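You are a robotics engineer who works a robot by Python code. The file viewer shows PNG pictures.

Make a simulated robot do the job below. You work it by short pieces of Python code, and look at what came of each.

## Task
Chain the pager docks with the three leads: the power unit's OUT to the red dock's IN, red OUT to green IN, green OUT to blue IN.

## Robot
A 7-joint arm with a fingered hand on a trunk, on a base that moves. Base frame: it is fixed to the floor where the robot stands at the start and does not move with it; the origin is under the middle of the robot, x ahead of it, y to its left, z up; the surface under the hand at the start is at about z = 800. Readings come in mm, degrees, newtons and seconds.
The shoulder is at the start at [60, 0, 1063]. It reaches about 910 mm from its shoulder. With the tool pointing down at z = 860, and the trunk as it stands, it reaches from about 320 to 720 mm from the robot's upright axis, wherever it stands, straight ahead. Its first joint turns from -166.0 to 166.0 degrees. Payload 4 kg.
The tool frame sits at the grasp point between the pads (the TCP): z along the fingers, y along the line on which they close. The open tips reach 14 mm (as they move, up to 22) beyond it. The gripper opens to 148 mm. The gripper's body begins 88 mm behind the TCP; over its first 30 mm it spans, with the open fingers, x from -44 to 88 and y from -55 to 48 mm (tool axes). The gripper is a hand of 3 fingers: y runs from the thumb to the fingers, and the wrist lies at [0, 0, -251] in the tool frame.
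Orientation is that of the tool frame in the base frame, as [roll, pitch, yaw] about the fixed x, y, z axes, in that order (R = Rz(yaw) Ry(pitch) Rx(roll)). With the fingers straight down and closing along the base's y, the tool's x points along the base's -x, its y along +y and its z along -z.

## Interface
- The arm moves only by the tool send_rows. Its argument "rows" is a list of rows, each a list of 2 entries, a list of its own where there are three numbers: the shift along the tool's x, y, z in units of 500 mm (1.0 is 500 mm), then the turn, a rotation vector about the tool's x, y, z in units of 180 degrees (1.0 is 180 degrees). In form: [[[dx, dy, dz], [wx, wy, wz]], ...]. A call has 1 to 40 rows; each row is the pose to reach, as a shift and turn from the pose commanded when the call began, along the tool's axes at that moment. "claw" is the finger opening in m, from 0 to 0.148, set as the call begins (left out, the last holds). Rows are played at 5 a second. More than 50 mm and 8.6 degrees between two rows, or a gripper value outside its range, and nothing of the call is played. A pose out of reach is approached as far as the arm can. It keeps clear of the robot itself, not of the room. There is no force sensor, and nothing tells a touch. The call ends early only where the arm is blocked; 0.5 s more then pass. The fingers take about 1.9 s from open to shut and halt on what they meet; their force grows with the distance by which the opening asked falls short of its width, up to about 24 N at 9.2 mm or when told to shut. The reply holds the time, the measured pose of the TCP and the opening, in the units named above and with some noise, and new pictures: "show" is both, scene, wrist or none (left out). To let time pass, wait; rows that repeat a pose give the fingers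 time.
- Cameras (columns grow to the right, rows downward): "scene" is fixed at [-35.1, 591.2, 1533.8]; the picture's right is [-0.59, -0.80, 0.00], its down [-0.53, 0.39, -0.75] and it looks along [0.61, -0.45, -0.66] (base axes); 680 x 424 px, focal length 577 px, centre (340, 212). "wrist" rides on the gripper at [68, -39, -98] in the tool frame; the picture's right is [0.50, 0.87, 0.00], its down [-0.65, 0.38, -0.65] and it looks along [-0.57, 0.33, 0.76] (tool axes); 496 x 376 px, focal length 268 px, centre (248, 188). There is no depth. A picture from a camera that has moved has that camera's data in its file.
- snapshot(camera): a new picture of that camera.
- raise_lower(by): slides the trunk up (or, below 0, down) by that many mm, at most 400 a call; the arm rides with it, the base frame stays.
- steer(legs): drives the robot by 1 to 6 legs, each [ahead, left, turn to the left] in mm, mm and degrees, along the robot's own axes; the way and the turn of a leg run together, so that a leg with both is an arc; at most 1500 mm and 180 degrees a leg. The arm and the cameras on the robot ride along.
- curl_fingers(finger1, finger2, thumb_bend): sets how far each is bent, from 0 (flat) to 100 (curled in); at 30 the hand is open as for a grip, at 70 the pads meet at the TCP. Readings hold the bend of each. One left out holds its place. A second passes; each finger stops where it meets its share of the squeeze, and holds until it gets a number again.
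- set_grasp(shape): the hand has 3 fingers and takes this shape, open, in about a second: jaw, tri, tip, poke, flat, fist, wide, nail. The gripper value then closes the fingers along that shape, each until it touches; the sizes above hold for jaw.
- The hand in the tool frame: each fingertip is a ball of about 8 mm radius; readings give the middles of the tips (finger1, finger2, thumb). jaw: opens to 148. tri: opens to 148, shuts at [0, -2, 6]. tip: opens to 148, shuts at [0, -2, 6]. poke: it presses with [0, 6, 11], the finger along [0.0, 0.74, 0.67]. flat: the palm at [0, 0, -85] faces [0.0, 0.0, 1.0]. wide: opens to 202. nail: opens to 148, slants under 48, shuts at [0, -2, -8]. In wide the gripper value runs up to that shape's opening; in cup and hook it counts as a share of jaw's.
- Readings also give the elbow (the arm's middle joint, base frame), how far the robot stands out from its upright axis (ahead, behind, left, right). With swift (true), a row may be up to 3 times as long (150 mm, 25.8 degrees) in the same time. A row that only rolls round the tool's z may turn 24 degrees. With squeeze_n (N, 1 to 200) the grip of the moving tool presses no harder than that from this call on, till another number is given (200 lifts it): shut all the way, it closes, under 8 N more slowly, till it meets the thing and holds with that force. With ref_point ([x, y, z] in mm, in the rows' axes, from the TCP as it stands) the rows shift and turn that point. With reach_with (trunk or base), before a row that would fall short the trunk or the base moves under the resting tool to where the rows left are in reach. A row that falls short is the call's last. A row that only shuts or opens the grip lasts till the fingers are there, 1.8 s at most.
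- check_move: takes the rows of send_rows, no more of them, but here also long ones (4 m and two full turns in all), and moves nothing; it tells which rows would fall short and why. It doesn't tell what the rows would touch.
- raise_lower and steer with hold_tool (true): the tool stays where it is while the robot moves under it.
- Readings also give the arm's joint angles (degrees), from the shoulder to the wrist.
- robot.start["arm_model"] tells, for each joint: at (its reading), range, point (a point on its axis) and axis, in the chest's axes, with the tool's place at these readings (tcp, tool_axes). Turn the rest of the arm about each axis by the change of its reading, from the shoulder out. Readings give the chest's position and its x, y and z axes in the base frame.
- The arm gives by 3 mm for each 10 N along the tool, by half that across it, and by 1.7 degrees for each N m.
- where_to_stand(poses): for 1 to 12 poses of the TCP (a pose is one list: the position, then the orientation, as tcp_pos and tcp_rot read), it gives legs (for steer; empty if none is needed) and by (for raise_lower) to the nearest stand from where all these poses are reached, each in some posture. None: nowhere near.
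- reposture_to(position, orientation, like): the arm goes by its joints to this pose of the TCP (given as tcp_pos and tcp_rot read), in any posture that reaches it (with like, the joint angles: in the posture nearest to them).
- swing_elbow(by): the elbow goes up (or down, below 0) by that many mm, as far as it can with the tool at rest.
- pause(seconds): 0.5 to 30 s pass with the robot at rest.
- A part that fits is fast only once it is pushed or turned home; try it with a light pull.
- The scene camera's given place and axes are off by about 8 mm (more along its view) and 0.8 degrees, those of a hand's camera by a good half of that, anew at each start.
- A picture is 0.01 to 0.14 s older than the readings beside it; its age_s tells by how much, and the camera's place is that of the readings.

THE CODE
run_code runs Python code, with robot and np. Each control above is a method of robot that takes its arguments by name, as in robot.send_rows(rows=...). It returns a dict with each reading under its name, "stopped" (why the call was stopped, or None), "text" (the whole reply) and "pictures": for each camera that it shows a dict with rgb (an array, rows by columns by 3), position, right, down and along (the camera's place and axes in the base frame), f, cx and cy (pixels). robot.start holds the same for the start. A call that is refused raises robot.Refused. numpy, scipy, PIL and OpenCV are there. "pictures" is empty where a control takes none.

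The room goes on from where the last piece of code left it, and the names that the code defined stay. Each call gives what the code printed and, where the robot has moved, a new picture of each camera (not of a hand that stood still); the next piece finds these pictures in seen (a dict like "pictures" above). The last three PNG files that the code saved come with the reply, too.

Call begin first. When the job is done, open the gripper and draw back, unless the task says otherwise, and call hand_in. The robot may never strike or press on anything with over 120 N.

Request:
begin()

```text
The code runs in /workdir/runs/start0.
t: 0.0
tcp_pos: [330.6, -121.5, 1129.7]
tcp_rot: [-179.9, 0.0, 180.0]
finger_gap: 147.8
shape: jaw
bend: [30.0, 30.0, 30.0]
fingertips: [[71.0, 40.8, 5.9], [-71.6, 41.1, 5.1], [-0.2, -81.7, 5.7]]
joint angles: [-35.9, -18.2, -47.1, 110.9, -13.4, 81.8, -97.8]
elbow: [11.2, -68.8, 1391.5]
trunk travel left (down, up): [-498.0, 92.0]
robot x, y, heading: [0.2, 2.1, 0.0]
stands out: [414.0, 285.0, 331.0, 261.0]
chest position: [0.6, -0.7, 1062.5]
chest axes: [[1.0, 0.0, 0.0], [0.0, 1.0, 0.0], [0.0, 0.0, 1.0]]
at 0 s; pictures: scene, wrist
```

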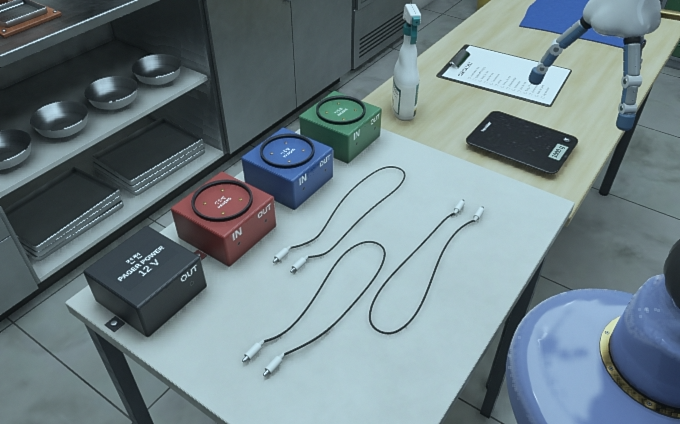

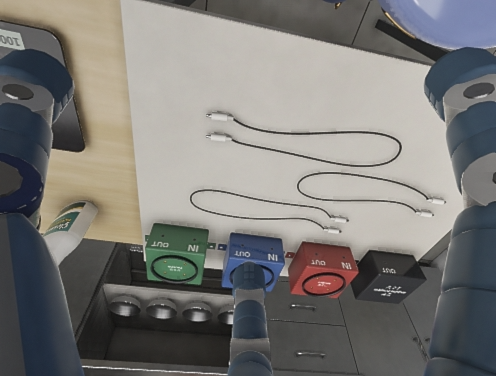

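```python
import numpy as np, json
from PIL import Image
s=robot.start
for k,v in s.items():
    if k not in('pictures','text'): print(k,v)
for c,p in s['pictures'].items():
    print(c,{k:v for k,v in p.items() if k!='rgb'})
    im=Image.fromarray(p['rgb']); im.resize((im.width*2,im.height*2),Image.LANCZOS).save(c+'0.png')
```

```text
stopped None
t 0.0
tcp_pos [330.6, -121.5, 1129.7]
tcp_rot [-179.9, 0.0, 180.0]
finger_gap 147.8
shape jaw
bend [30.0, 30.0, 30.0]
fingertips [[71.0, 40.8, 5.9], [-71.6, 41.1, 5.1], [-0.2, -81.7, 5.7]]
joint angles [-35.9, -18.2, -47.1, 110.9, -13.4, 81.8, -97.8]
elbow [11.2, -68.8, 1391.5]
trunk travel left (down, up) [-498.0, 92.0]
robot x, y, heading [0.2, 2.1, 0.0]
stands out [414.0, 285.0, 331.0, 261.0]
chest position [0.6, -0.7, 1062.5]
chest axes [[1.0, 0.0, 0.0], [0.0, 1.0, 0.0], [0.0, 0.0, 1.0]]
arm_model {'at': [-35.93, -18.16, -47.08, 110.94, -13.36, 81.84, -97.8], 'range': [[-164.0, 164.0], [-84.0, 118.0], [-147.0, 147.0], [2.0, 147.0], [-164.0, 164.0], [-115.0, 115.0], [-172.0, 172.0]], 'point': [[60.0, 0.0, -161.7], [60.0, 0.0, 0.2], [34.5, -18.5, 96.1], [9.9, -69.4, 327.8], [115.2, -92.3, 348.3], [331.0, -121.7, 317.2], [331.0, -121.7, 247.2]], 'axis': [[0.0, 0.0, -1.0], [-0.5868, 0.8097, 0.0], [-0.2523, -0.1829, 0.9502], [0.1638, 0.9597, 0.2283], [0.9809, -0.1338, -0.1414], [0.1351, 0.9908, -0.0004], [0.0005, -0.0005, -1.0]], 'slides': [False, False, False, False, False, False, False], 'tcp': [331.1, -121.8, 66.5], 'tool_axes': [[-1.0, -0.0007, -0.0005], [-0.0007, 1.0, -0.0005], [0.0005, -0.0005, -1.0]]}
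scene {'position': array([ -35.1,  591.2, 1533.8]), 'right': array([-0.594 , -0.8045,  0.    ]), 'down': array([-0.5292,  0.3908, -0.7531]), 'along': array([ 0.6059, -0.4474, -0.6579]), 'f': 577.1, 'cx': 340.0, 'cy': 212.0, 'age_s': 0.112}
wrist {'position': array([ 261.7, -160.3, 1226.2]), 'right': array([-0.5015,  0.8652, -0.0009]), 'down': array([0.6542, 0.38  , 0.6539]), 'along': array([ 0.5661,  0.3274, -0.7565]), 'f': 268.1, 'cx': 248.0, 'cy': 188.0, 'age_s': 0.044}
at 0 s; pictures: scene0.png, wrist0.png
```

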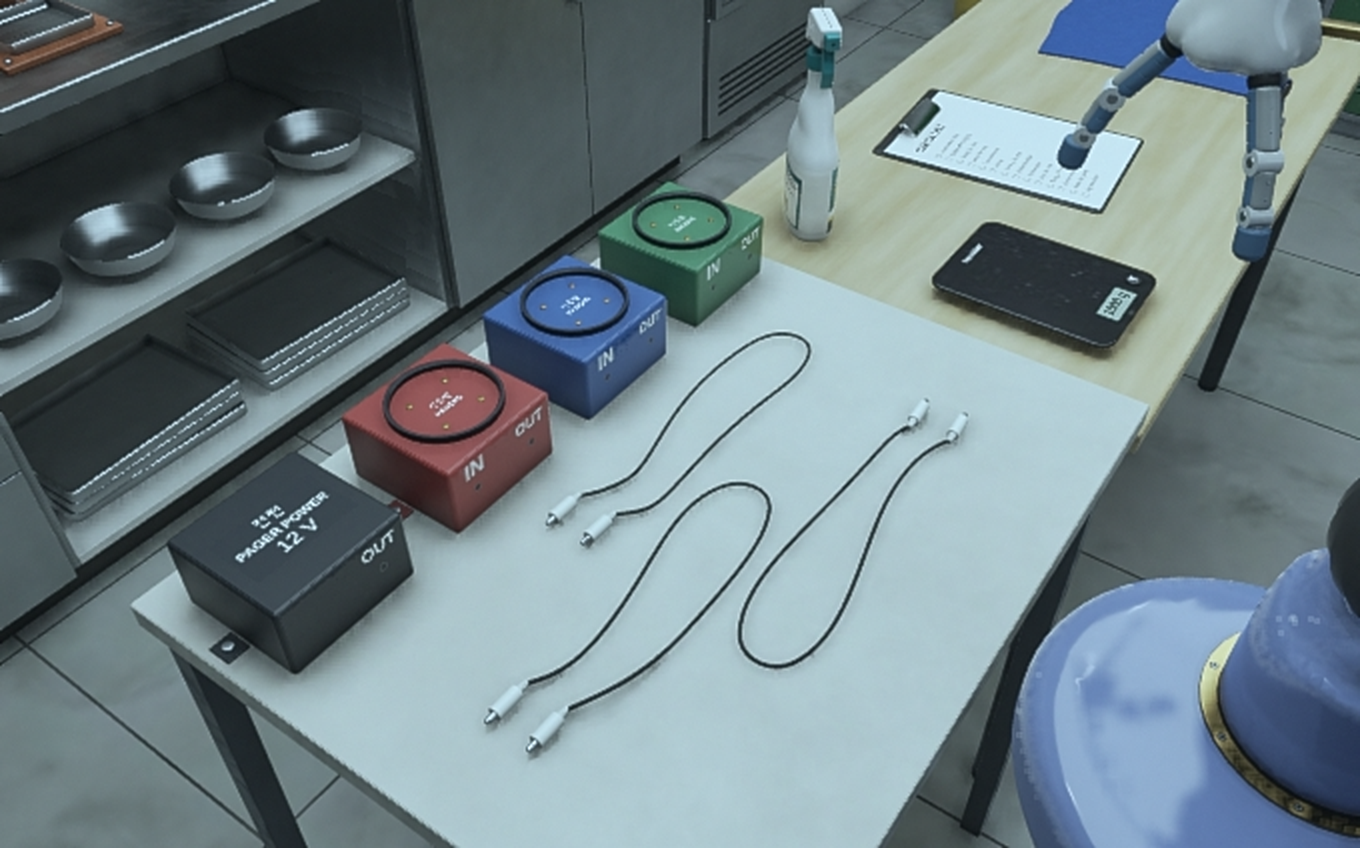

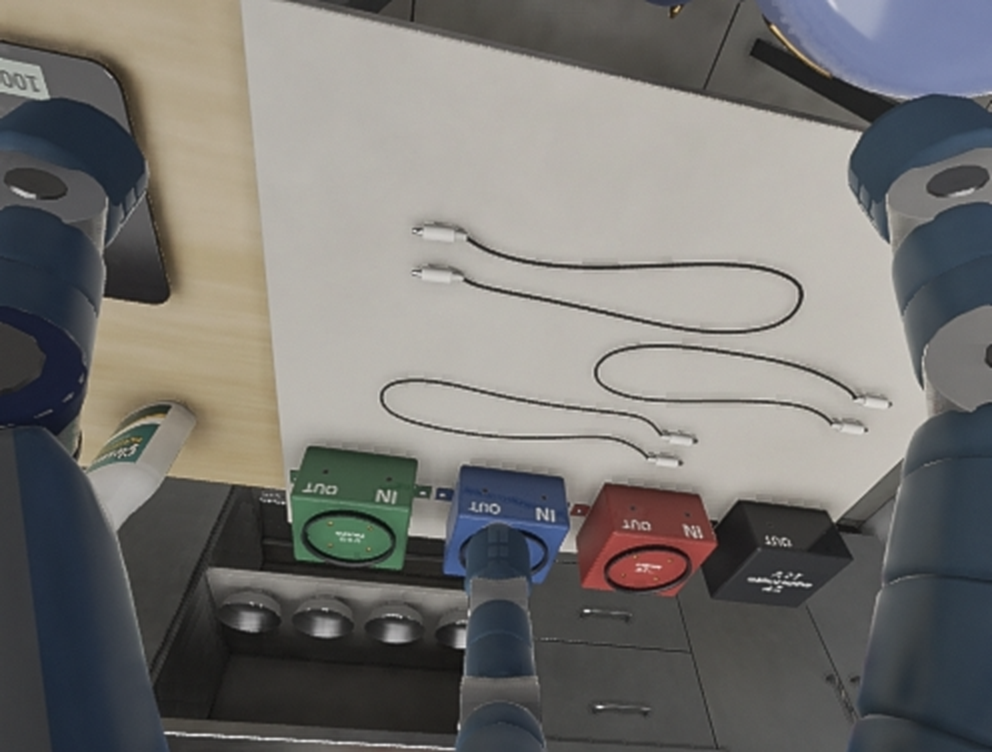

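```python
from scipy.spatial.transform import Rotation as Rot
import cv2
np.set_printoptions(precision=1,suppress=True,linewidth=150)
def ray(p,u,v):
    d=np.array(p['along'])+np.array(p['right'])*(u-p['cx'])/p['f']+np.array(p['down'])*(v-p['cy'])/p['f']
    return np.array(p['position'],float),d/np.linalg.norm(d)
def onz(p,u,v,z):
    o,d=ray(p,u,v); return o+d*(z-o[2])/d[2]
def proj(p,X):
    d=np.array(X,float)-p['position']; z=d@p['along']
    return np.array([p['cx']+p['f']*(d@p['right'])/z,p['cy']+p['f']*(d@p['down'])/z])
def tri(obs):
    A=np.zeros((3,3));b=np.zeros(3)
    for p,u,v in obs:
        o,d=ray(p,u,v);M=np.eye(3)-np.outer(d,d);A+=M;b+=M@o
    X=np.linalg.solve(A,b)
    return X,[np.round(proj(p,X)-[u,v],1) for p,u,v in obs]
S0=s['pictures']['scene'];W0=s['pictures']['wrist']
pts={'A1tip':((926,399),(413,274)),'A2tip':((965,413),(413,231)),
'B1tip':((488,721),(867,428)),'B2tip':((530,750),(891,404)),
'C1tip':((548,523),(682,463)),'C2tip':((584,544),(697,441)),
'redIN':((478,486),(686,509)),'redOUT':((531,440),(631,505)),'blueIN':((607,376),(545,495)),'grIN':((714,286),(390,473)),'powOUT':((383,566),(768,521))}
for k,(a,b) in pts.items():
    print(k,tri([(S0,a[0]/2,a[1]/2),(W0,b[0]/2,b[1]/2)]),onz(S0,a[0]/2,a[1]/2,806),onz(W0,b[0]/2,b[1]/2,806))
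for uv in [(1148,405),(880,846),(132,605),(440,846),(770,258)]:print(onz(S0,uv[0]/2,uv[1]/2,800))
```

```text
A1tip (array([ 504.9, -103.8,  821.5]), [array([1.3, 1.6]), array([-0.7,  2.2])]) [ 521.6 -120.4  806. ] [ 509.4 -102.5  806. ]
A2tip (array([ 469.1, -120. ,  820.4]), [array([1.5, 1.5]), array([-0.6,  2.4])]) [ 484.2 -135.5  806. ] [ 471.9 -119.5  806. ]
B1tip (array([434.9, 412.1, 817.9]), [array([2.7, 3.7]), array([-1.1,  2.8])]) [450.7 409.2 806. ] [432.9 423.  806. ]
B2tip (array([397.4, 399.9, 818. ]), [array([2.3, 3. ]), array([-1. ,  2.4])]) [411.  396.9 806. ] [395.8 411.9 806. ]
C1tip (array([579.5, 274.2, 819.5]), [array([1.5, 2.6]), array([-0.7,  2.1])]) [598. 267. 806.] [583.5 284.7 806. ]
C2tip (array([541.9, 262.2, 819. ]), [array([1.4, 2.3]), array([-0.6,  1.9])]) [558.3 255.2 806. ] [545.4 272.4 806. ]
redIN (array([624.6, 312.1, 846.2]), [array([2.2, 4.2]), array([-1. ,  3.2])]) [675.1 293.5 806. ] [650.8 354.3 806. ]
redOUT (array([648.2, 246.6, 848. ]), [array([1.7, 3.5]), array([-0.9,  2.8])]) [700.2 223.  806. ] [680.4 286.  806. ]
blueIN (array([680.1, 144.8, 851. ]), [array([1.5, 3.3]), array([-1. ,  2.8])]) [737.9 111.8 806. ] [719. 177. 806.]
grIN (array([736.5, -25.8, 850.4]), [array([1.4, 3.8]), array([-1.5,  3.6])]) [800.1 -72.5 806. ] [777.8 -12.  806. ]
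powOUT (array([590.7, 416. , 846.3]), [array([2.1, 3.9]), array([-0.8,  2.7])]) [637.5 404.7 806. ] [615.6 469.2 806. ]
[ 389.8 -295.5  800. ]
[208.2 242.2 800. ]
[726.1 587.3 800. ]
[386.3 483.3 800. ]
[ 813.7 -165.   800. ]
at 0 s; pictures: none, as the robot has not moved
```

```python
def RM(rpy): return Rot.from_euler('xyz',rpy,degrees=True).as_matrix()
def RPY(R): return Rot.from_matrix(R).as_euler('xyz',degrees=True)
def Rz(a): return Rot.from_euler('z',a,degrees=True).as_matrix()
def Ry(a): return Rot.from_euler('y',a,degrees=True).as_matrix()
def Rx(a): return Rot.from_euler('x',a,degrees=True).as_matrix()
class St: pass
C=St(); C.p=np.array(s['tcp_pos'],float); C.R=RM(s['tcp_rot']); C.last=s
def sync(r=None):
    r=r or C.last; C.p=np.array(r['tcp_pos'],float); C.R=RM(r['tcp_rot'])
def rows_to(p,R,step=40,ang=7,p0=None,R0=None):
    p0=C.p if p0 is None else p0; R0=C.R if R0 is None else R0
    d=np.array(p,float)-p0; w=Rot.from_matrix(R0.T@R).as_rotvec()
    n=max(1,int(np.ceil(max(np.linalg.norm(d)/step,np.degrees(np.linalg.norm(w))/ang))))
    return [(p0+d*(i/n),R0@Rot.from_rotvec(w*i/n).as_matrix()) for i in range(1,n+1)]
def rel(poses):
    return [[(C.R.T@(p-C.p)/500).tolist(),(Rot.from_matrix(C.R.T@R).as_rotvec()/np.pi).tolist()] for p,R in poses]
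def play(poses,claw=None,show=None,verbose=True,**kw):
    while poses:
        ch,poses=poses[:40],poses[40:]
        a=dict(rows=rel(ch),**kw)
        if claw is not None:a['claw']=claw
        if show and not poses:a['show']=show
        r=robot.send_rows(**a); C.last=r
        if r['stopped']:
            print('STOPPED',r['stopped'],r['text']); sync(r); return r
        C.p,C.R=ch[-1][0].copy(),ch[-1][1].copy()
    if verbose: rep(r)
    return r
def rep(r):
    e=np.array(r['tcp_pos'])-C.p; w=np.degrees(Rot.from_matrix(RM(r['tcp_rot'])@C.R.T).as_rotvec())
    print('t',r['t'],'tcp',r['tcp_pos'],r['tcp_rot'],'err',e,w,'gap',r['finger_gap'],'bend',r['bend'])
def go(p=None,R=None,step=40,ang=7,hold=0,**kw):
    p=C.p if p is None else np.array(p,float); R=C.R if R is None else R
    ps=rows_to(p,R,step,ang); ps+= [ps[-1]]*hold
    return play(ps,**kw)
def chk(poses):
    r=robot.check_move(rows=rel(poses)); print(r['text']); return r
def save(p,name,k=2,crop=None):
    im=Image.fromarray(p['rgb'])
    if crop: im=im.crop(crop)
    im.resize((int(im.width*k),int(im.height*k)),Image.LANCZOS).save(name+'.png')
def snap(c='wrist'):
    r=robot.snapshot(camera=c); p=r['pictures'][c]; p['r']={k:v for k,v in r.items() if k!='pictures'}; return p
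RD=RM([180,0,180])
r=go([430,60,1020],RD)
print(r['text'])
for sh in ['jaw','tri','tip','nail']:
    r=robot.set_grasp(shape=sh); print(sh,r['fingertips'],r['bend'])
    for g in [0.048,0.025,0.012,0.0]:
        r=go(claw=g,verbose=False,hold=2); print('  ',g,r['finger_gap'],r['fingertips'],r['bend'])
    if sh in('jaw','nail'):
        p=snap('scene'); u=proj(p,C.p).astype(int); save(p,'sc_'+sh,4,(u[0]-100,u[1]-130,u[0]+100,u[1]+50))
        if sh=='jaw': save(snap(),'w_jaw')
```

```text
t 1.7 tcp [427.9, 60.3, 1017.4] [-179.8, -0.1, -179.9] err [-2.1  0.3 -2.6] [-0.2  0.1  0.1] gap 147.8 bend [30.0, 30.0, 30.0]
t: 1.7
tcp_pos: [427.9, 60.3, 1017.4]
tcp_rot: [-179.8, -0.1, -179.9]
finger_gap: 147.8
shape: jaw
bend: [30.0, 30.0, 30.0]
fingertips: [[71.0, 40.8, 5.9], [-71.6, 41.1, 5.1], [-0.2, -81.7, 5.7]]
joint angles: [-43.7, 7.9, -37.4, 112.7, 5.2, 61.3, -85.9]
elbow: [127.5, 37.8, 1390.5]
joints allow a turn about the tool's z of: [310.0, -90.0]
trunk travel left (down, up): [-498.0, 92.0]
robot x, y, heading: [0.2, 2.1, 0.0]
stands out: [511.0, 285.0, 331.0, 261.0]
chest position: [0.5, -0.8, 1062.5]
chest axes: [[1.0, -0.0001, 0.0001], [0.0001, 1.0, 0.0001], [-0.0001, -0.0001, 1.0]]
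jaw [[71.0, 40.8, 5.9], [-71.6, 41.1, 5.1], [-0.2, -81.7, 5.7]] [30.0, 30.0, 30.0]
   0.048 48.6 [[28.6, 16.1, 5.5], [-26.8, 16.4, 6.4], [0.1, -32.1, 6.1]] [57.0, 57.0, 57.0]
   0.025 24.8 [[17.0, 10.5, 5.2], [-18.4, 9.9, 5.7], [0.7, -21.3, 5.8]] [64.0, 63.0, 64.0]
   0.012 11.1 [[11.9, 7.2, 6.5], [-11.5, 6.5, 5.4], [-0.3, -14.3, 5.6]] [67.0, 67.0, 67.0]
   0.0 0.0 [[4.9, 3.8, 5.9], [-5.3, 3.8, 6.5], [0.0, -5.4, 5.3]] [71.0, 71.0, 70.0]
tri [[62.8, 36.5, 9.2], [-63.8, 36.6, 8.8], [0.2, -76.2, 7.6]] [35.0, 34.0, 33.0]
   0.048 47.3 [[28.6, 15.2, 5.6], [-28.1, 15.8, 4.9], [0.6, -30.9, 6.6]] [57.0, 57.0, 57.0]
   0.025 24.8 [[16.8, 10.6, 6.1], [-17.6, 9.7, 6.3], [0.2, -19.5, 5.6]] [64.0, 64.0, 63.0]
   0.012 12.0 [[10.4, 5.9, 3.7], [-10.9, 5.8, 5.0], [0.1, -13.7, 4.8]] [68.0, 68.0, 67.0]
   0.0 0.1 [[5.5, 4.4, 7.1], [-5.2, 4.2, 5.9], [0.1, -5.5, 5.8]] [70.0, 70.0, 70.0]
tip [[63.8, 36.8, 8.9], [-63.8, 36.8, 8.6], [0.1, -76.3, 9.0]] [34.0, 34.0, 32.0]
   0.048 48.8 [[27.3, 16.2, 6.3], [-26.1, 15.9, 5.6], [0.2, -31.8, 5.8]] [58.0, 57.0, 56.0]
   0.025 25.5 [[18.1, 9.8, 6.0], [-18.3, 9.8, 6.5], [0.1, -20.9, 6.0]] [63.0, 63.0, 63.0]
   0.012 13.0 [[11.8, 6.5, 5.1], [-12.2, 7.3, 5.6], [0.1, -13.8, 5.7]] [67.0, 67.0, 66.0]
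   0.0 0.1 [[5.0, 3.2, 5.7], [-4.9, 2.2, 5.8], [-0.1, -6.9, 5.0]] [71.0, 71.0, 70.0]
nail [[64.2, 37.1, 9.0], [-66.9, 38.1, 7.7], [-0.8, -77.4, 8.1]] [34.0, 32.0, 33.0]
   0.048 48.1 [[28.4, 15.8, -8.4], [-28.3, 15.7, -7.7], [0.3, -32.3, -7.1]] [61.0, 61.0, 49.0]
   0.025 23.9 [[17.8, 10.1, -8.8], [-16.9, 9.5, -8.3], [0.0, -21.3, -8.4]] [69.0, 69.0, 56.0]
   0.012 11.5 [[12.0, 7.4, -7.8], [-11.7, 7.2, -8.3], [0.4, -14.1, -7.6]] [72.0, 72.0, 60.0]
   0.0 0.0 [[4.7, 2.1, -7.9], [-5.4, 2.0, -8.5], [-0.4, -6.0, -8.2]] [75.0, 75.0, 65.0]
at 34 s; pictures: scene, wrist, sc_jaw.png, w_jaw.png, sc_nail.png
```

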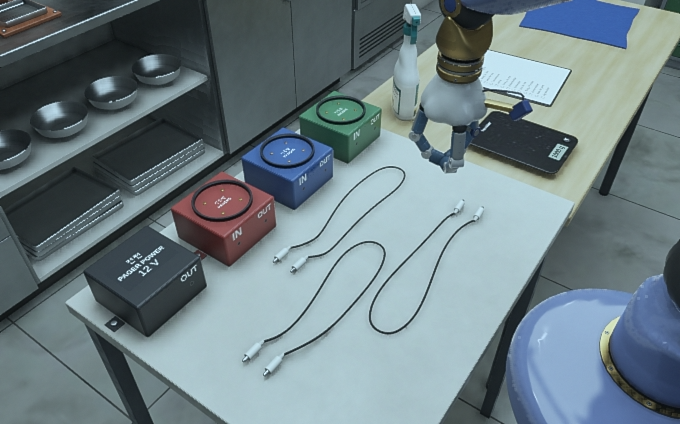

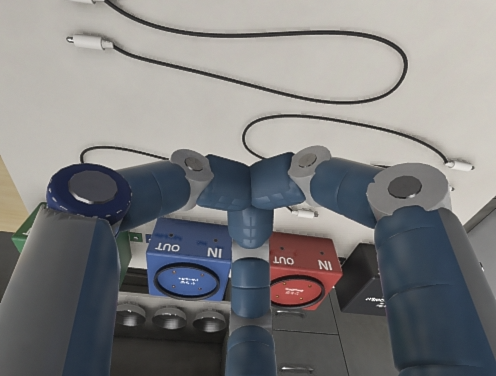

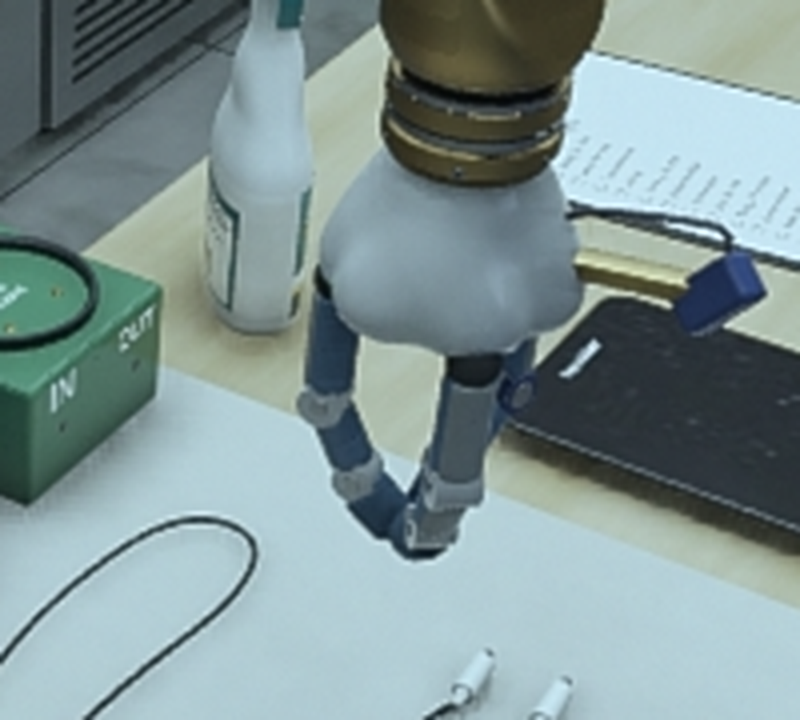

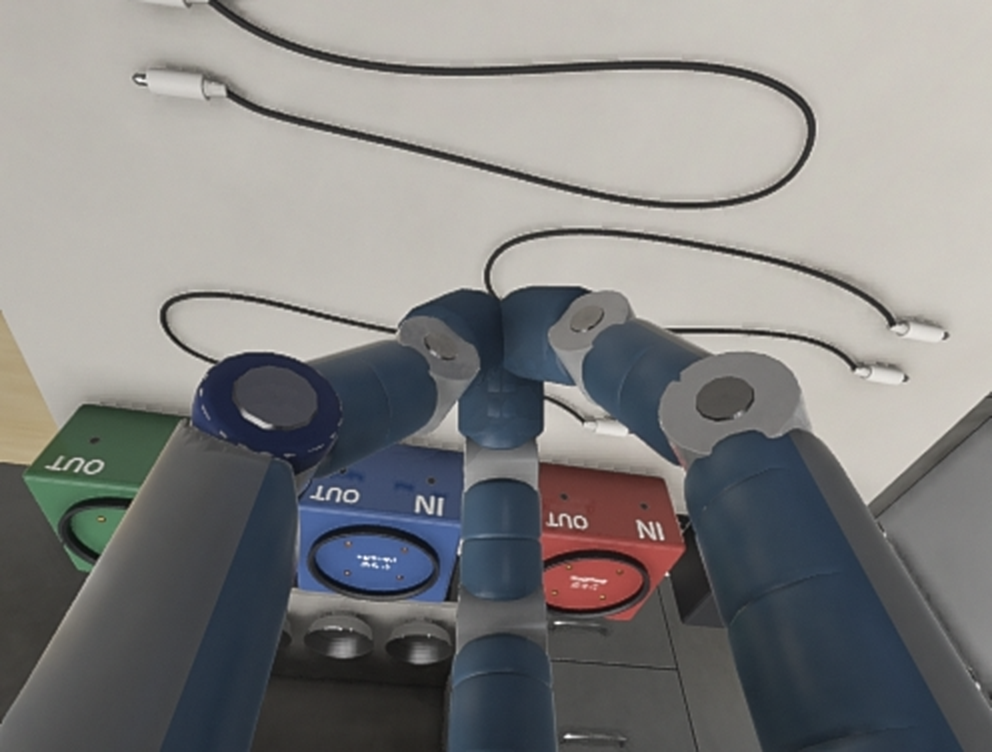

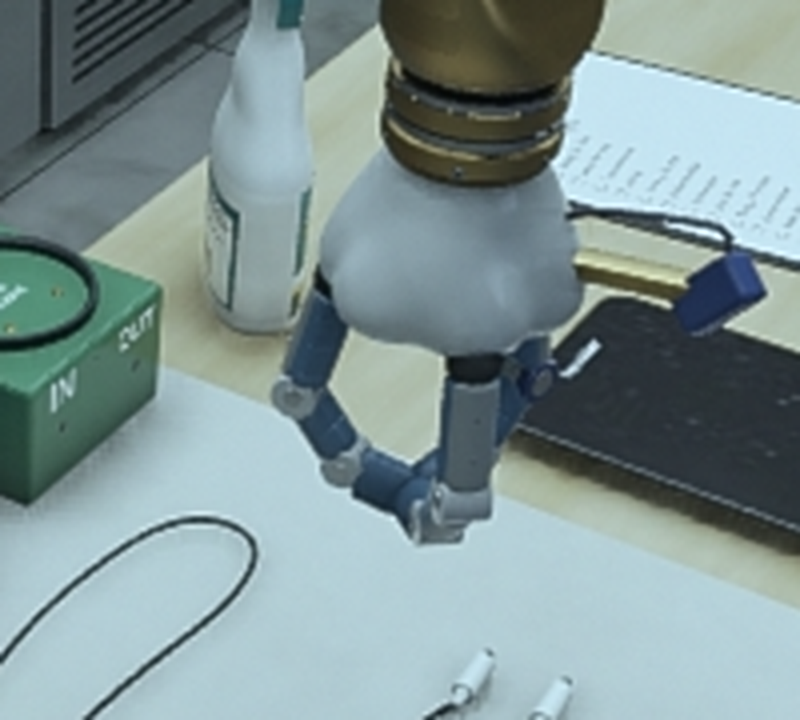

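```python
r=robot.set_grasp(shape='jaw'); r=go(claw=0.148,hold=2)
TH=18.3
nn=np.array([np.cos(np.radians(TH)),np.sin(np.radians(TH)),0]); tt=np.array([-nn[1],nn[0],0]); ez=np.array([0,0,1.])
def Rcam(head,tilt=0):
    # tool down, camera heading 'head'; tilt>0 raises the view (fingers point forward)
    return Rz(head)@Ry(-tilt)@Rz(-30)@RD
PICS=[]
def shot(p,R,name=None):
    go(p,R,hold=3,verbose=False)
    q=snap(); PICS.append(q); rep(q['r'])
    if name: save(q,name)
    return q
for nm,c in [('a',np.array([607,365,0.])),('b',np.array([660,200,0.])),('c',np.array([715,30,0.]))]:
    p=c-nn*110; p[2]=915
    shot(p,Rcam(TH,0),nm)
```

```text
t 35.7 tcp [428.0, 60.3, 1017.5] [179.9, -0.1, -179.9] err [-2.   0.3 -2.5] [0.1 0.1 0.1] gap 147.0 bend [30.0, 30.0, 30.0]
Traceback (most recent call last):
  File "code4", line 16, in <module>
    shot(p,Rcam(TH,0),nm)
    ~~~~^^^^^^^^^^^^^^^^^
  File "code4", line 11, in shot
    q=snap(); PICS.append(q); rep(q['r'])
                              ~~~^^^^^^^^
  File "code3", line 33, in rep
    e=np.array(r['tcp_pos'])-C.p; w=np.degrees(Rot.from_matrix(RM(r['tcp_rot'])@C.R.T).as_rotvec())
               ~^^^^^^^^^^^
KeyError: 'tcp_pos'
at 38 s; pictures: scene, wrist
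```

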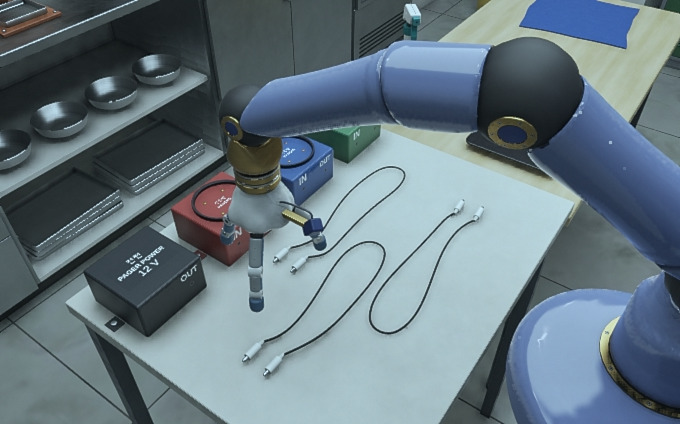

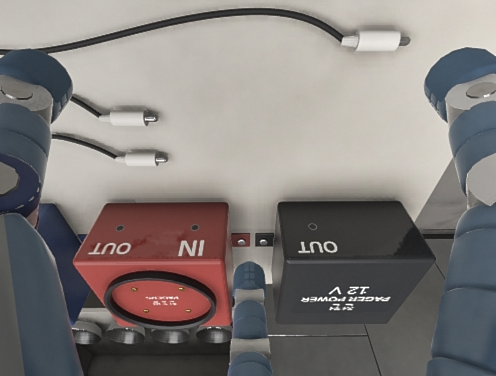

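```python
print(PICS[0]['r'])
np.set_printoptions(precision=2,suppress=True,linewidth=150)
for i in range(3):
    q=snap(); print(q['position'],np.array(q['along'])*1000,np.array(q['right'])*1000)
for i in range(4):
    r=go(show='wrist'); q=r['pictures']['wrist']; print(q['position'],np.array(q['along'])*1000,np.array(q['right'])*1000)
    R=RM(r['tcp_rot']); print(R.T@(q['position']-np.array(r['tcp_pos'])), R.T@q['along']*1000,R.T@q['right']*1000)
```

```text
{'stopped': None, 'text': 'taken', 'taken': ''}
[ 428.   305.6 1010.6] [ 618.1  208.2 -758. ] [-317.4  948.3    1.7]
[ 428.   305.6 1010.6] [ 618.1  208.2 -758. ] [-317.4  948.3    1.7]
[ 428.   305.6 1010.6] [ 618.1  208.2 -758. ] [-317.4  948.3    1.7]
t 38.4 tcp [504.4, 329.8, 913.8] [-180.0, -0.1, 168.5] err [ 1.84 -0.66 -1.2 ] [0.02 0.1  0.2 ] gap 147.0 bend [30.0, 30.0, 30.0]
[ 428.   305.5 1010.6] [ 618.3  208.5 -757.7] [-317.5  948.3    1.8]
[ 70.19 -39.04 -96.68] [-565.64  327.58  756.71] [500.19 865.96  -0.93]
t 38.7 tcp [504.4, 329.7, 913.9] [-180.0, -0.1, 168.5] err [ 1.84 -0.76 -1.1 ] [0.02 0.1  0.2 ] gap 147.0 bend [30.0, 30.0, 30.0]
[ 428.1  305.5 1010.7] [ 618.4  208.5 -757.7] [-317.5  948.3    1.8]
[ 70.11 -38.93 -96.68] [-565.74  327.6   756.71] [500.19 865.96  -0.93]
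t 39.0 tcp [504.4, 329.7, 913.9] [-180.0, -0.1, 168.5] err [ 1.84 -0.76 -1.1 ] [0.02 0.1  0.2 ] gap 147.0 bend [30.0, 30.0, 30.0]
[ 428.1  305.5 1010.7] [ 618.4  208.4 -757.7] [-317.5  948.3    1.7]
[ 70.11 -38.93 -96.68] [-565.76  327.51  756.71] [500.19 865.96  -0.83]
t 39.3 tcp [504.4, 329.7, 913.9] [-180.0, -0.1, 168.5] err [ 1.84 -0.76 -1.1 ] [0.02 0.1  0.2 ] gap 147.0 bend [30.0, 30.0, 30.0]
[ 428.1  305.5 1010.7] [ 618.4  208.4 -757.7] [-317.5  948.3    1.7]
[ 70.11 -38.93 -96.68] [-565.76  327.51  756.71] [500.19 865.96  -0.83]
at 39 s; pictures: scene, wrist
```

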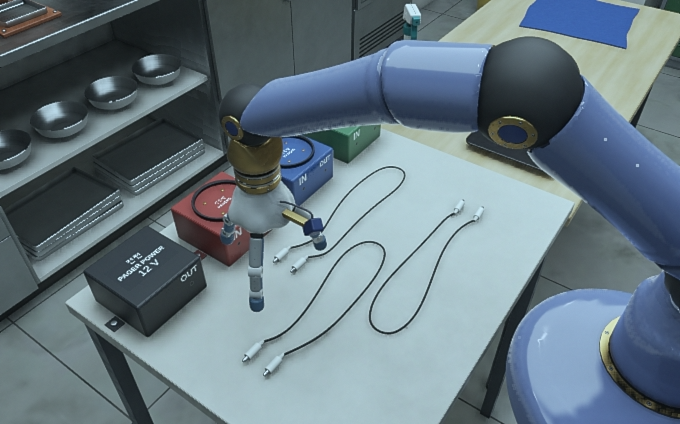

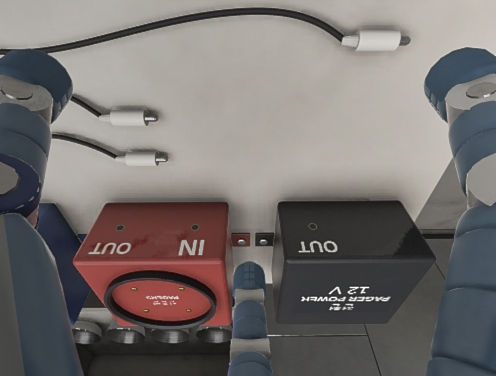

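```python
PICS=[]
def grab():
    r=go(show='wrist',verbose=False); q=r['pictures']['wrist']; q['r']={k:v for k,v in r.items() if k!='pictures'}; q['cmd']=(C.p.copy(),C.R.copy()); return q
def shot(p,R,name=None):
    go(p,R,hold=3,verbose=False)
    q=grab(); PICS.append(q); r=q['r']; rep(r); print('   cam in tool',RM(r['tcp_rot']).T@(q['position']-np.array(r['tcp_pos'])),' in cmd',C.R.T@(q['position']-C.p))
    if name: save(q,name)
    return q
cA,cB,cC=np.array([607,365,0.]),np.array([660,200,0.]),np.array([715,30,0.])
def P(c,back,z,side=0): 
    p=c-nn*back+tt*side; p[2]=z; return p
shot(P(cA,110,915),Rcam(TH,0))
shot(P(cA,130,900),Rcam(TH,25),'a')
shot(P(cA,90,960),Rcam(TH+35,0))
shot(P(cA,90,960),Rcam(TH-35,0))
shot(P(cB,110,915),Rcam(TH,0))
shot(P(cB,130,900),Rcam(TH,25),'b')
shot(P(cB,90,960),Rcam(TH+35,0))
shot(P(cB,90,960),Rcam(TH-35,0))
shot(P(cC,110,915),Rcam(TH,0))
shot(P(cC,130,900),Rcam(TH,25),'c')
```

```text
t 40.5 tcp [504.4, 329.7, 913.9] [-180.0, -0.1, 168.5] err [ 1.84 -0.76 -1.1 ] [0.02 0.1  0.2 ] gap 147.0 bend [30.0, 30.0, 30.0]
   cam in tool [ 70.11 -38.93 -96.68]  in cmd [ 67.85 -39.54 -95.7 ]
t 42.3 tcp [484.2, 325.0, 898.9] [166.8, 21.4, 165.8] err [ 0.63  0.82 -1.1 ] [0.09 0.05 0.03] gap 147.0 bend [30.0, 30.0, 30.0]
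   cam in tool [ 68.6  -38.43 -98.41]  in cmd [ 68.53 -37.88 -97.08]
t 44.7 tcp [522.0, 336.0, 959.0] [179.7, -0.1, -156.9] err [ 0.45 -0.74 -1.  ] [ 0.24  0.21 -0.2 ] gap 147.0 bend [30.0, 30.0, 30.0]
   cam in tool [ 69.26 -38.62 -97.28]  in cmd [ 69.11 -39.75 -96.2 ]
t 47.7 tcp [521.6, 337.2, 959.4] [179.8, 0.0, 133.1] err [ 0.05  0.46 -0.6 ] [ 0.14 -0.15 -0.2 ] gap 147.0 bend [30.0, 30.0, 30.0]
   cam in tool [ 69.28 -39.74 -98.14]  in cmd [ 69.72 -39.49 -97.4 ]
t 49.7 tcp [554.2, 166.7, 914.6] [179.8, 0.1, 168.1] err [-1.36  1.24 -0.4 ] [ 0.18 -0.14 -0.2 ] gap 147.0 bend [30.0, 30.0, 30.0]
   cam in tool [ 67.34 -39.13 -96.25]  in cmd [ 69.24 -38.3  -95.6 ]
t 51.6 tcp [536.0, 159.6, 899.6] [166.7, 21.5, 166.0] err [-0.57  0.42 -0.4 ] [ 0.15 -0.07  0.26] gap 147.0 bend [30.0, 30.0, 30.0]
   cam in tool [ 68.68 -38.83 -97.17]  in cmd [ 69.29 -39.24 -96.82]
t 54.0 tcp [574.5, 171.1, 958.5] [179.9, 0.1, -156.9] err [-0.05 -0.64 -1.5 ] [ 0.13 -0.05 -0.2 ] gap 147.0 bend [30.0, 30.0, 30.0]
   cam in tool [ 69.55 -39.67 -99.19]  in cmd [ 70.16 -40.16 -97.5 ]
t 57.2 tcp [575.0, 171.2, 960.8] [179.9, 0.0, 133.4] err [ 0.45 -0.54  0.8 ] [ 0.07 -0.07  0.1 ] gap 147.0 bend [30.0, 30.0, 30.0]
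   cam in tool [ 69.65 -38.84 -97.27]  in cmd [ 68.88 -39.18 -98.  ]
t 59.4 tcp [609.0, -3.7, 915.0] [179.9, 0.0, 168.5] err [-1.56  0.84  0.  ] [ 0.1  -0.02  0.2 ] gap 147.0 bend [30.0, 30.0, 30.0]
   cam in tool [ 69.37 -39.56 -97.37]  in cmd [ 70.93 -39.47 -97.3 ]
t 61.2 tcp [592.3, -10.4, 899.7] [166.8, 21.4, 165.7] err [ 0.73  0.42 -0.3 ] [ 0.09  0.05 -0.07] gap 147.0 bend [30.0, 30.0, 30.0]
   cam in tool [ 68.95 -39.37 -98.11]  in cmd [ 68.5  -38.85 -97.52]
at 61 s; pictures: scene, wrist, a.png, b.png, c.png
```

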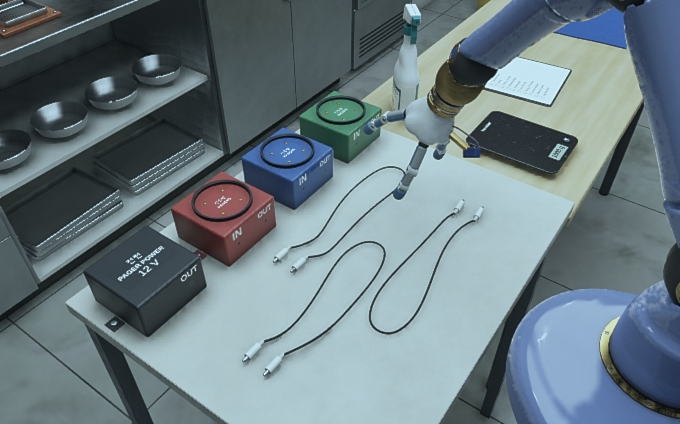

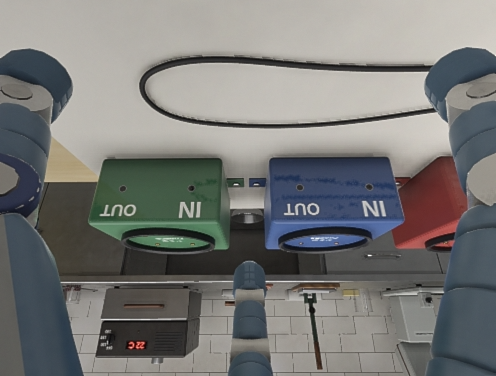

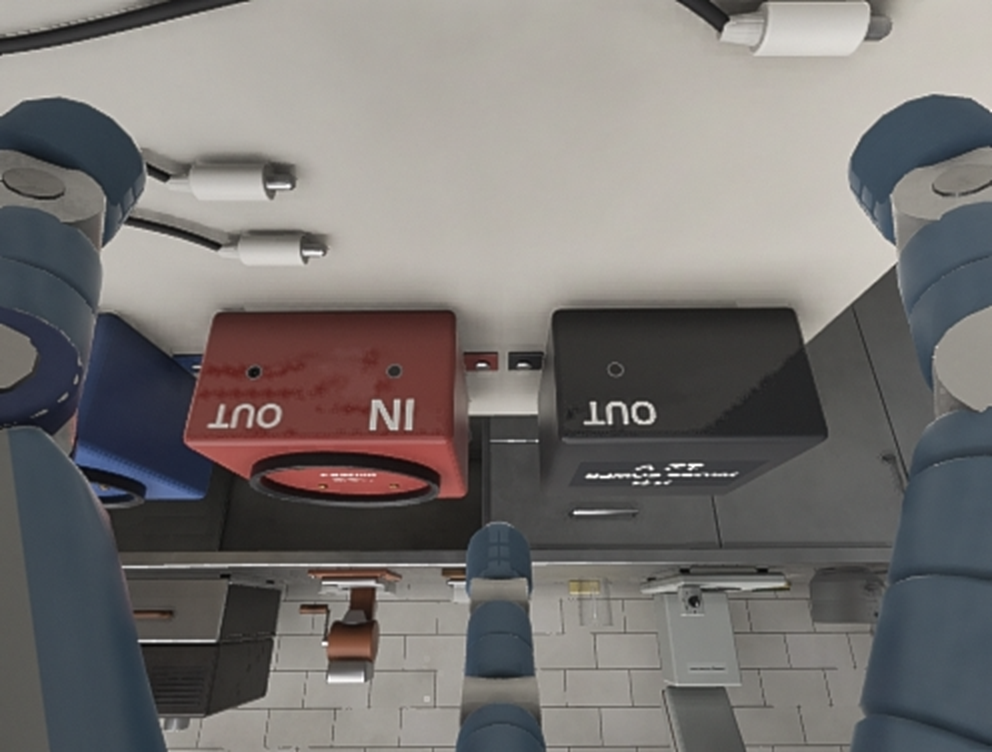

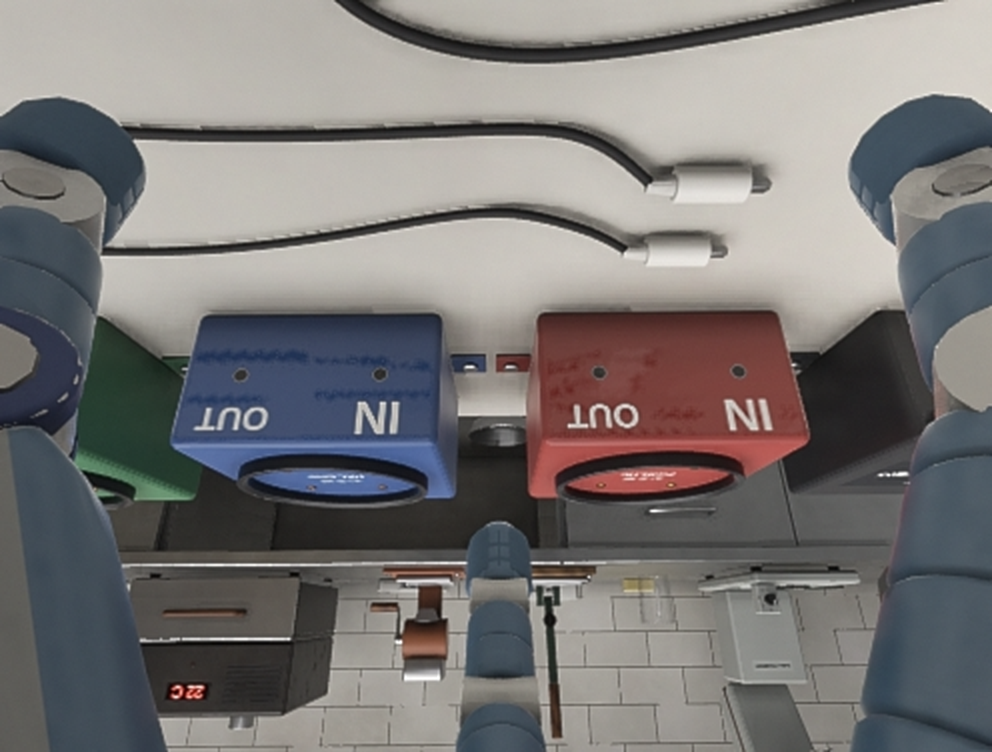

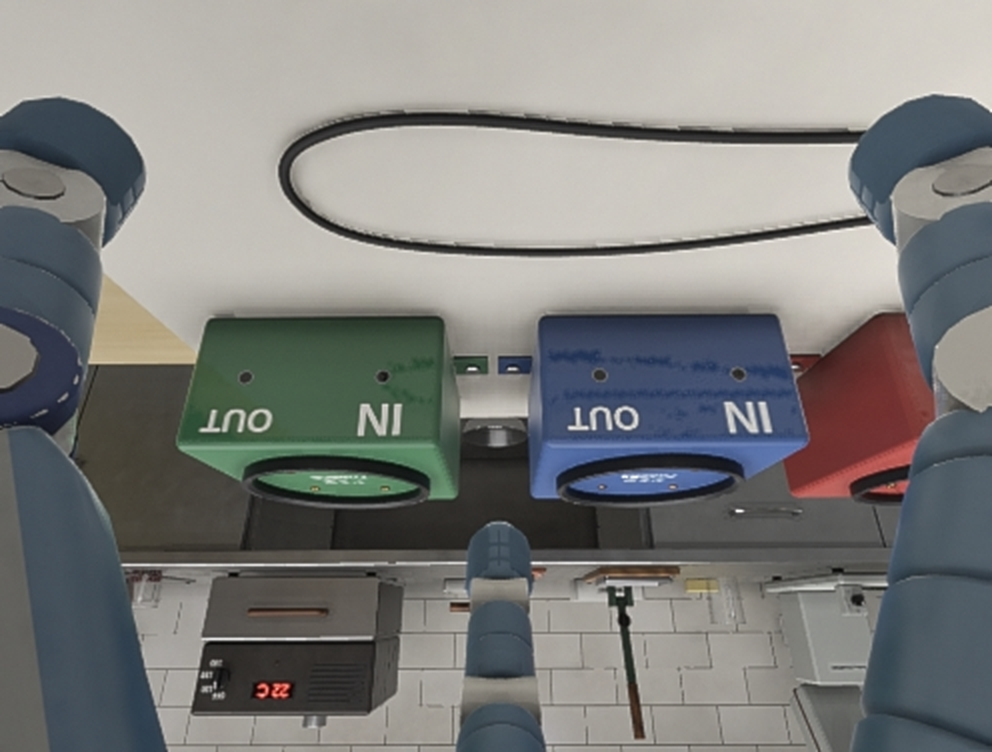

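```python
man={1:{'pO':(616,369),'rI':(394,370),'rO':(254,372)},5:{'rI':(738,371),'rO':(598,372),'bI':(379,374),'bO':(240,375)},9:{'bI':(738,374),'bO':(599,374),'gI':(382,376),'gO':(245,377)},
0:{'pO':(625,452),'rI':(389,454),'rO':(240,456)}}
def crop_tile(p,uv,h=16,k=6):
    M=np.array([[k,0,k*(h-uv[0])+ (k-1)/2],[0,k,k*(h-uv[1])+(k-1)/2]],float)
    return cv2.warpAffine(p['rgb'],M,(2*h*k,2*h*k),flags=cv2.INTER_CUBIC)
est={}
X,e=tri([(PICS[1],394/2,370/2),(PICS[5],738/2,371/2),(PICS[0],389/2,454/2)]);print(X,e);est['rI']=X
X,e=tri([(PICS[1],254/2,372/2),(PICS[5],598/2,372/2),(PICS[0],240/2,456/2)]);print(X,e);est['rO']=X
X,e=tri([(PICS[9],738/2,374/2),(PICS[5],379/2,374/2)]);print(X,e);est['bI']=X
X,e=tri([(PICS[9],599/2,374/2),(PICS[5],240/2,375/2)]);print(X,e);est['bO']=X
est['pO']=onz(PICS[1],308,184.5,est['rI'][2]);est['gI']=onz(PICS[9],191,188,est['bI'][2]);est['gO']=onz(PICS[9],122.5,188.5,est['bI'][2])
print(est)
names=['pO','rI','rO','bI','bO','gI','gO']
rowsI=[]
for q in PICS:
    rowsI.append(np.hstack([crop_tile(q,proj(q,est[k]),12,5) for k in names]))
Image.fromarray(np.vstack(rowsI)).save('tiles.png')
```

```text
[626.05 319.19 841.47] [array([0.4, 0.8]), array([-0.9,  0.9]), array([ 0.5, -1.9])]
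[649.77 252.33 841.5 ] [array([0.7, 0.6]), array([-0.8,  1.1]), array([ 0.3, -1.8])]
[679.98 146.41 843.59] [array([ 0. , -0.2]), array([-0. ,  0.2])]
[702.37  80.31 843.62] [array([-0., -0.]), array([-0.,  0.])]
{'rI': array([626.05, 319.19, 841.47]), 'rO': array([649.77, 252.33, 841.5 ]), 'bI': array([679.98, 146.41, 843.59]), 'bO': array([702.37,  80.31, 843.62]), 'pO': array([588.79, 423.91, 841.47]), 'gI': array([739.5 , -23.26, 843.59]), 'gO': array([762.87, -89.73, 843.59])}
at 61 s; pictures: tiles.png
```

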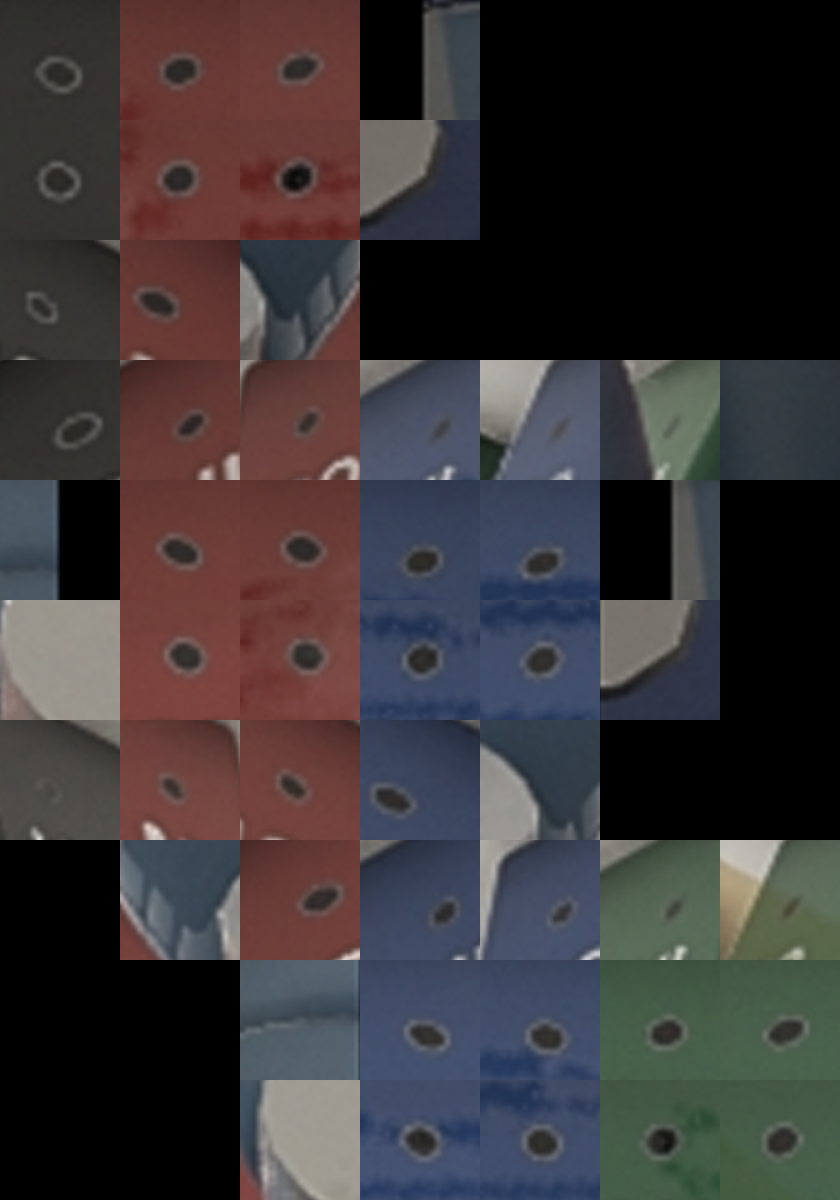

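```python
from scipy.optimize import least_squares,minimize
from scipy.ndimage import map_coordinates
picks={0:dict(pO=(59,74),rI=(180,71),rO=(299,68)),1:dict(pO=(59,181),rI=(179,179),rO=(296,178)),2:dict(pO=(41,307),rI=(157,302)),
3:dict(pO=(78,430),rI=(191,425),rO=(308,422),bI=(441,429),bO=(559,429),gI=(672,426)),4:dict(rI=(180,551),rO=(303,549),bI=(422,561),bO=(542,563)),
5:dict(rI=(185,656),rO=(307,656),bI=(423,660),bO=(542,660)),6:dict(rI=(173,788),rO=(292,787),bI=(392,800)),
7:dict(rO=(320,900),bI=(444,913),bO=(561,913),gI=(674,909),gO=(792,907)),8:dict(bI=(427,1035),bO=(546,1037),gI=(666,1032),gO=(785,1031)),
9:dict(bI=(421,1140),bO=(542,1142),gI=(662,1141),gO=(781,1140))}
def symref(p,uv,rad=4.5):
    # uv continuous coords (index+0.5)
    g=p['rgb'].astype(float); g=[cv2.GaussianBlur(g[...,c],(0,0),0.6) for c in range(3)]
    a=np.arange(-rad,rad+.01,0.5);dx,dy=np.meshgrid(a,a);m=(dx**2+dy**2<=rad**2);dx,dy=dx[m],dy[m]
    def f(x):
        return np.concatenate([map_coordinates(c,[x[1]-.5+dy,x[0]-.5+dx],order=1)-map_coordinates(c,[x[1]-.5-dy,x[0]-.5-dx],order=1) for c in g])
    return least_squares(f,uv,diff_step=None,x_scale=1,bounds=(np.array(uv)-1.2,np.array(uv)+1.2)).x
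OBS=[]
for i,d in picks.items():
    for k,(x,y) in d.items():
        j=names.index(k); uv0=proj(PICS[i],est[k])+(np.array([x-120*j,y-120*i])-62)/5+0.5
        uv=symref(PICS[i],uv0); 
        OBS.append((i,k,uv if np.linalg.norm(uv-uv0)<0.7 else uv0))
def camR(q): return np.array([q['right'],q['down'],q['along']]).T
Rct0=np.mean([RM(q['r']['tcp_rot']).T@camR(q) for q in PICS],0); Rct0=Rot.from_matrix(Rct0).as_matrix()
pct0=np.mean([q['cmd'][1].T@(q['position']-q['cmd'][0]) for q in PICS],0);print(Rct0,pct0)
def toolpose(q,mode):
    if mode=='cmd': return q['cmd']
    if mode=='tcp': return np.array(q['r']['tcp_pos']),RM(q['r']['tcp_rot'])
    R=camR(q)@Rct0.T; return q['position']-R@pct0,R
def ba(mode,intr=False):
    def f(x):
        Rc=Rct0@Rot.from_rotvec(x[:3]).as_matrix();pc=pct0+x[3:6];out=[]
        for i,k,uv in OBS:
            p,R=toolpose(PICS[i],mode);X=x[8+3*names.index(k):][:3]
            c=Rc.T@(R.T@(X-p)-pc); xy=c[:2]/c[2]
            out+=list((268.1+x[6])*xy*(1+x[7]*(xy@xy))+[248,188]-uv)
        out+=list(x[3:6]/5*0.5)+list(np.degrees(x[:3])/0.5*0.5)+[x[6]*(0.01 if intr else 100),x[7]*(0.1 if intr else 1e4)]
        return np.array(out)
    x0=np.concatenate([np.zeros(8)]+[est[k] for k in names]);r=least_squares(f,x0)
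    print(mode,intr,'rms',np.sqrt(np.mean(r.fun[:-8]**2)),np.degrees(r.x[:3]),r.x[3:8]);return r
for m in['cmd','tcp','cam']:
    for it in(False,True):
        r=ba(m,it)
    print(r.x[8:].reshape(-1,3))
```

```text
[[ 0.5  -0.65 -0.57]
 [ 0.87  0.38  0.33]
 [ 0.   -0.65  0.76]] [ 69.22 -39.19 -96.91]
cmd False rms 0.5522559738680868 [-0.25 -0.11  0.21] [-2.33  2.66  9.12  0.    0.  ]
cmd True rms 0.5529243581187391 [-0.34 -0.22  0.22] [-0.69  2.31  7.76  1.98  0.  ]
[[593.33 424.44 837.29]
 [629.76 320.29 836.31]
 [651.88 253.87 836.86]
 [687.3  149.62 836.98]
 [709.29  83.15 837.58]
 [744.67 -20.18 837.56]
 [767.55 -86.77 837.41]]
tcp False rms 0.37376823529012076 [-0.18 -0.01  0.15] [-4.21  1.46  8.24  0.   -0.  ]
tcp True rms 0.3749180204491981 [-0.18  0.01  0.15] [-3.72  1.11  7.27  1.47 -0.01]
[[595.11 423.47 837.09]
 [629.98 319.41 837.46]
 [652.97 253.23 837.3 ]
 [687.35 148.97 838.16]
 [709.5   82.81 838.45]
 [744.27 -20.47 838.89]
 [767.47 -86.72 838.7 ]]
cam False rms 0.3806772644839091 [-0.16 -0.32  0.14] [-2.72  3.05  6.51  0.   -0.  ]
cam True rms 0.3812660990062347 [-0.18 -0.33  0.14] [-1.68  2.53  4.92  2.35 -0.01]
[[594.16 424.58 839.1 ]
 [630.68 320.32 838.41]
 [653.14 253.71 838.77]
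 [687.22 149.11 840.13]
 [708.98  82.85 840.6 ]
 [743.59 -20.49 841.12]
 [766.64 -87.11 841.06]]
at 61 s; pictures: none, as the robot has not moved
```

```python
go([480,120,1000],Rcam(TH,0))
for b in [0,15,50,85,100,0]:
    r=robot.curl_fingers(finger2=b); print(b,r['fingertips'],r['bend'],r['finger_gap'])
for b in [0,15,45,55,60,65]:
    r=robot.curl_fingers(finger1=b,thumb_bend=b); print(b,r['fingertips'],r['bend'],r['finger_gap'])
q=grab(); save(q,'w')
p=snap('scene'); u=proj(p,C.p).astype(int); save(p,'sc',4,(u[0]-100,u[1]-130,u[0]+100,u[1]+50))
print(q['r']['text'])
```

```text
t 62.7 tcp [480.4, 119.2, 1000.2] [-180.0, 0.3, 168.3] err [ 0.4 -0.8  0.2] [-0.06 -0.29  0.  ] gap 147.0 bend [30.0, 30.0, 30.0]
0 [[71.1, 41.0, 5.9], [-96.9, 56.2, -13.3], [-0.1, -81.1, 6.7]] [30.0, 2.0, 19.0] 126.9
15 [[71.1, 41.0, 5.9], [-86.0, 49.9, -2.7], [-0.1, -81.1, 6.7]] [30.0, 15.0, 20.0] 126.7
50 [[71.1, 41.0, 5.9], [-51.0, 28.9, 9.4], [-0.1, -81.1, 6.7]] [30.0, 42.0, 31.0] 126.7
85 [[71.1, 41.0, 5.9], [-2.9, 1.7, -5.8], [-0.1, -81.1, 6.7]] [30.0, 75.0, 32.0] 126.4
100 [[71.1, 41.0, 5.9], [19.1, -10.8, -38.9], [-0.1, -81.1, 6.7]] [30.0, 97.0, 32.0] 126.6
0 [[71.1, 41.0, 5.9], [-9.3, 4.9, -4.9], [-0.1, -81.1, 6.7]] [30.0, 72.0, 33.0] 126.8
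0 [[96.1, 55.7, -13.4], [-66.1, 37.2, 3.6], [0.2, -112.0, -14.1]] [3.0, 33.0, 1.0] 178.3
15 [[85.8, 49.9, -2.6], [-95.0, 55.1, -11.3], [0.1, -99.6, -3.3]] [15.0, 5.0, 5.0] 156.5
45 [[58.1, 32.4, 7.7], [-95.3, 55.2, -12.5], [-0.2, -84.5, 5.0]] [38.0, 5.0, 18.0] 115.5
55 [[30.6, 17.8, 5.9], [-95.3, 55.2, -12.5], [-0.1, -50.1, 11.1]] [55.0, 5.0, 37.0] 60.7
60 [[23.2, 12.7, 6.2], [-95.3, 55.2, -12.5], [0.6, -27.4, 5.0]] [60.0, 5.0, 59.0] 31.9
65 [[14.6, 8.6, 5.5], [-95.3, 55.2, -12.5], [-0.2, -17.6, 6.1]] [65.0, 5.0, 64.0] 15.2
t: 77.0
tcp_pos: [480.4, 119.4, 1000.1]
tcp_rot: [-180.0, 0.2, 168.3]
finger_gap: 15.3
shape: fingers
bend: [65.0, 5.0, 64.0]
fingertips: [[14.6, 8.6, 5.5], [-95.3, 55.2, -12.5], [-0.2, -17.6, 6.1]]
joint angles: [-38.6, 19.4, -28.0, 101.3, 10.1, 61.7, -71.1]
elbow: [180.3, 75.2, 1371.2]
joints allow a turn about the tool's z of: [290.0, -110.0]
trunk travel left (down, up): [-498.0, 92.0]
robot x, y, heading: [0.2, 2.1, 0.0]
stands out: [598.0, 285.0, 331.0, 261.0]
chest position: [-0.7, -0.9, 1063.1]
chest axes: [[1.0, 0.0, -0.0001], [0.0, 1.0, -0.0001], [0.0001, 0.0001, 1.0]]
at 77 s; pictures: scene, wrist, w.png, sc.png
```

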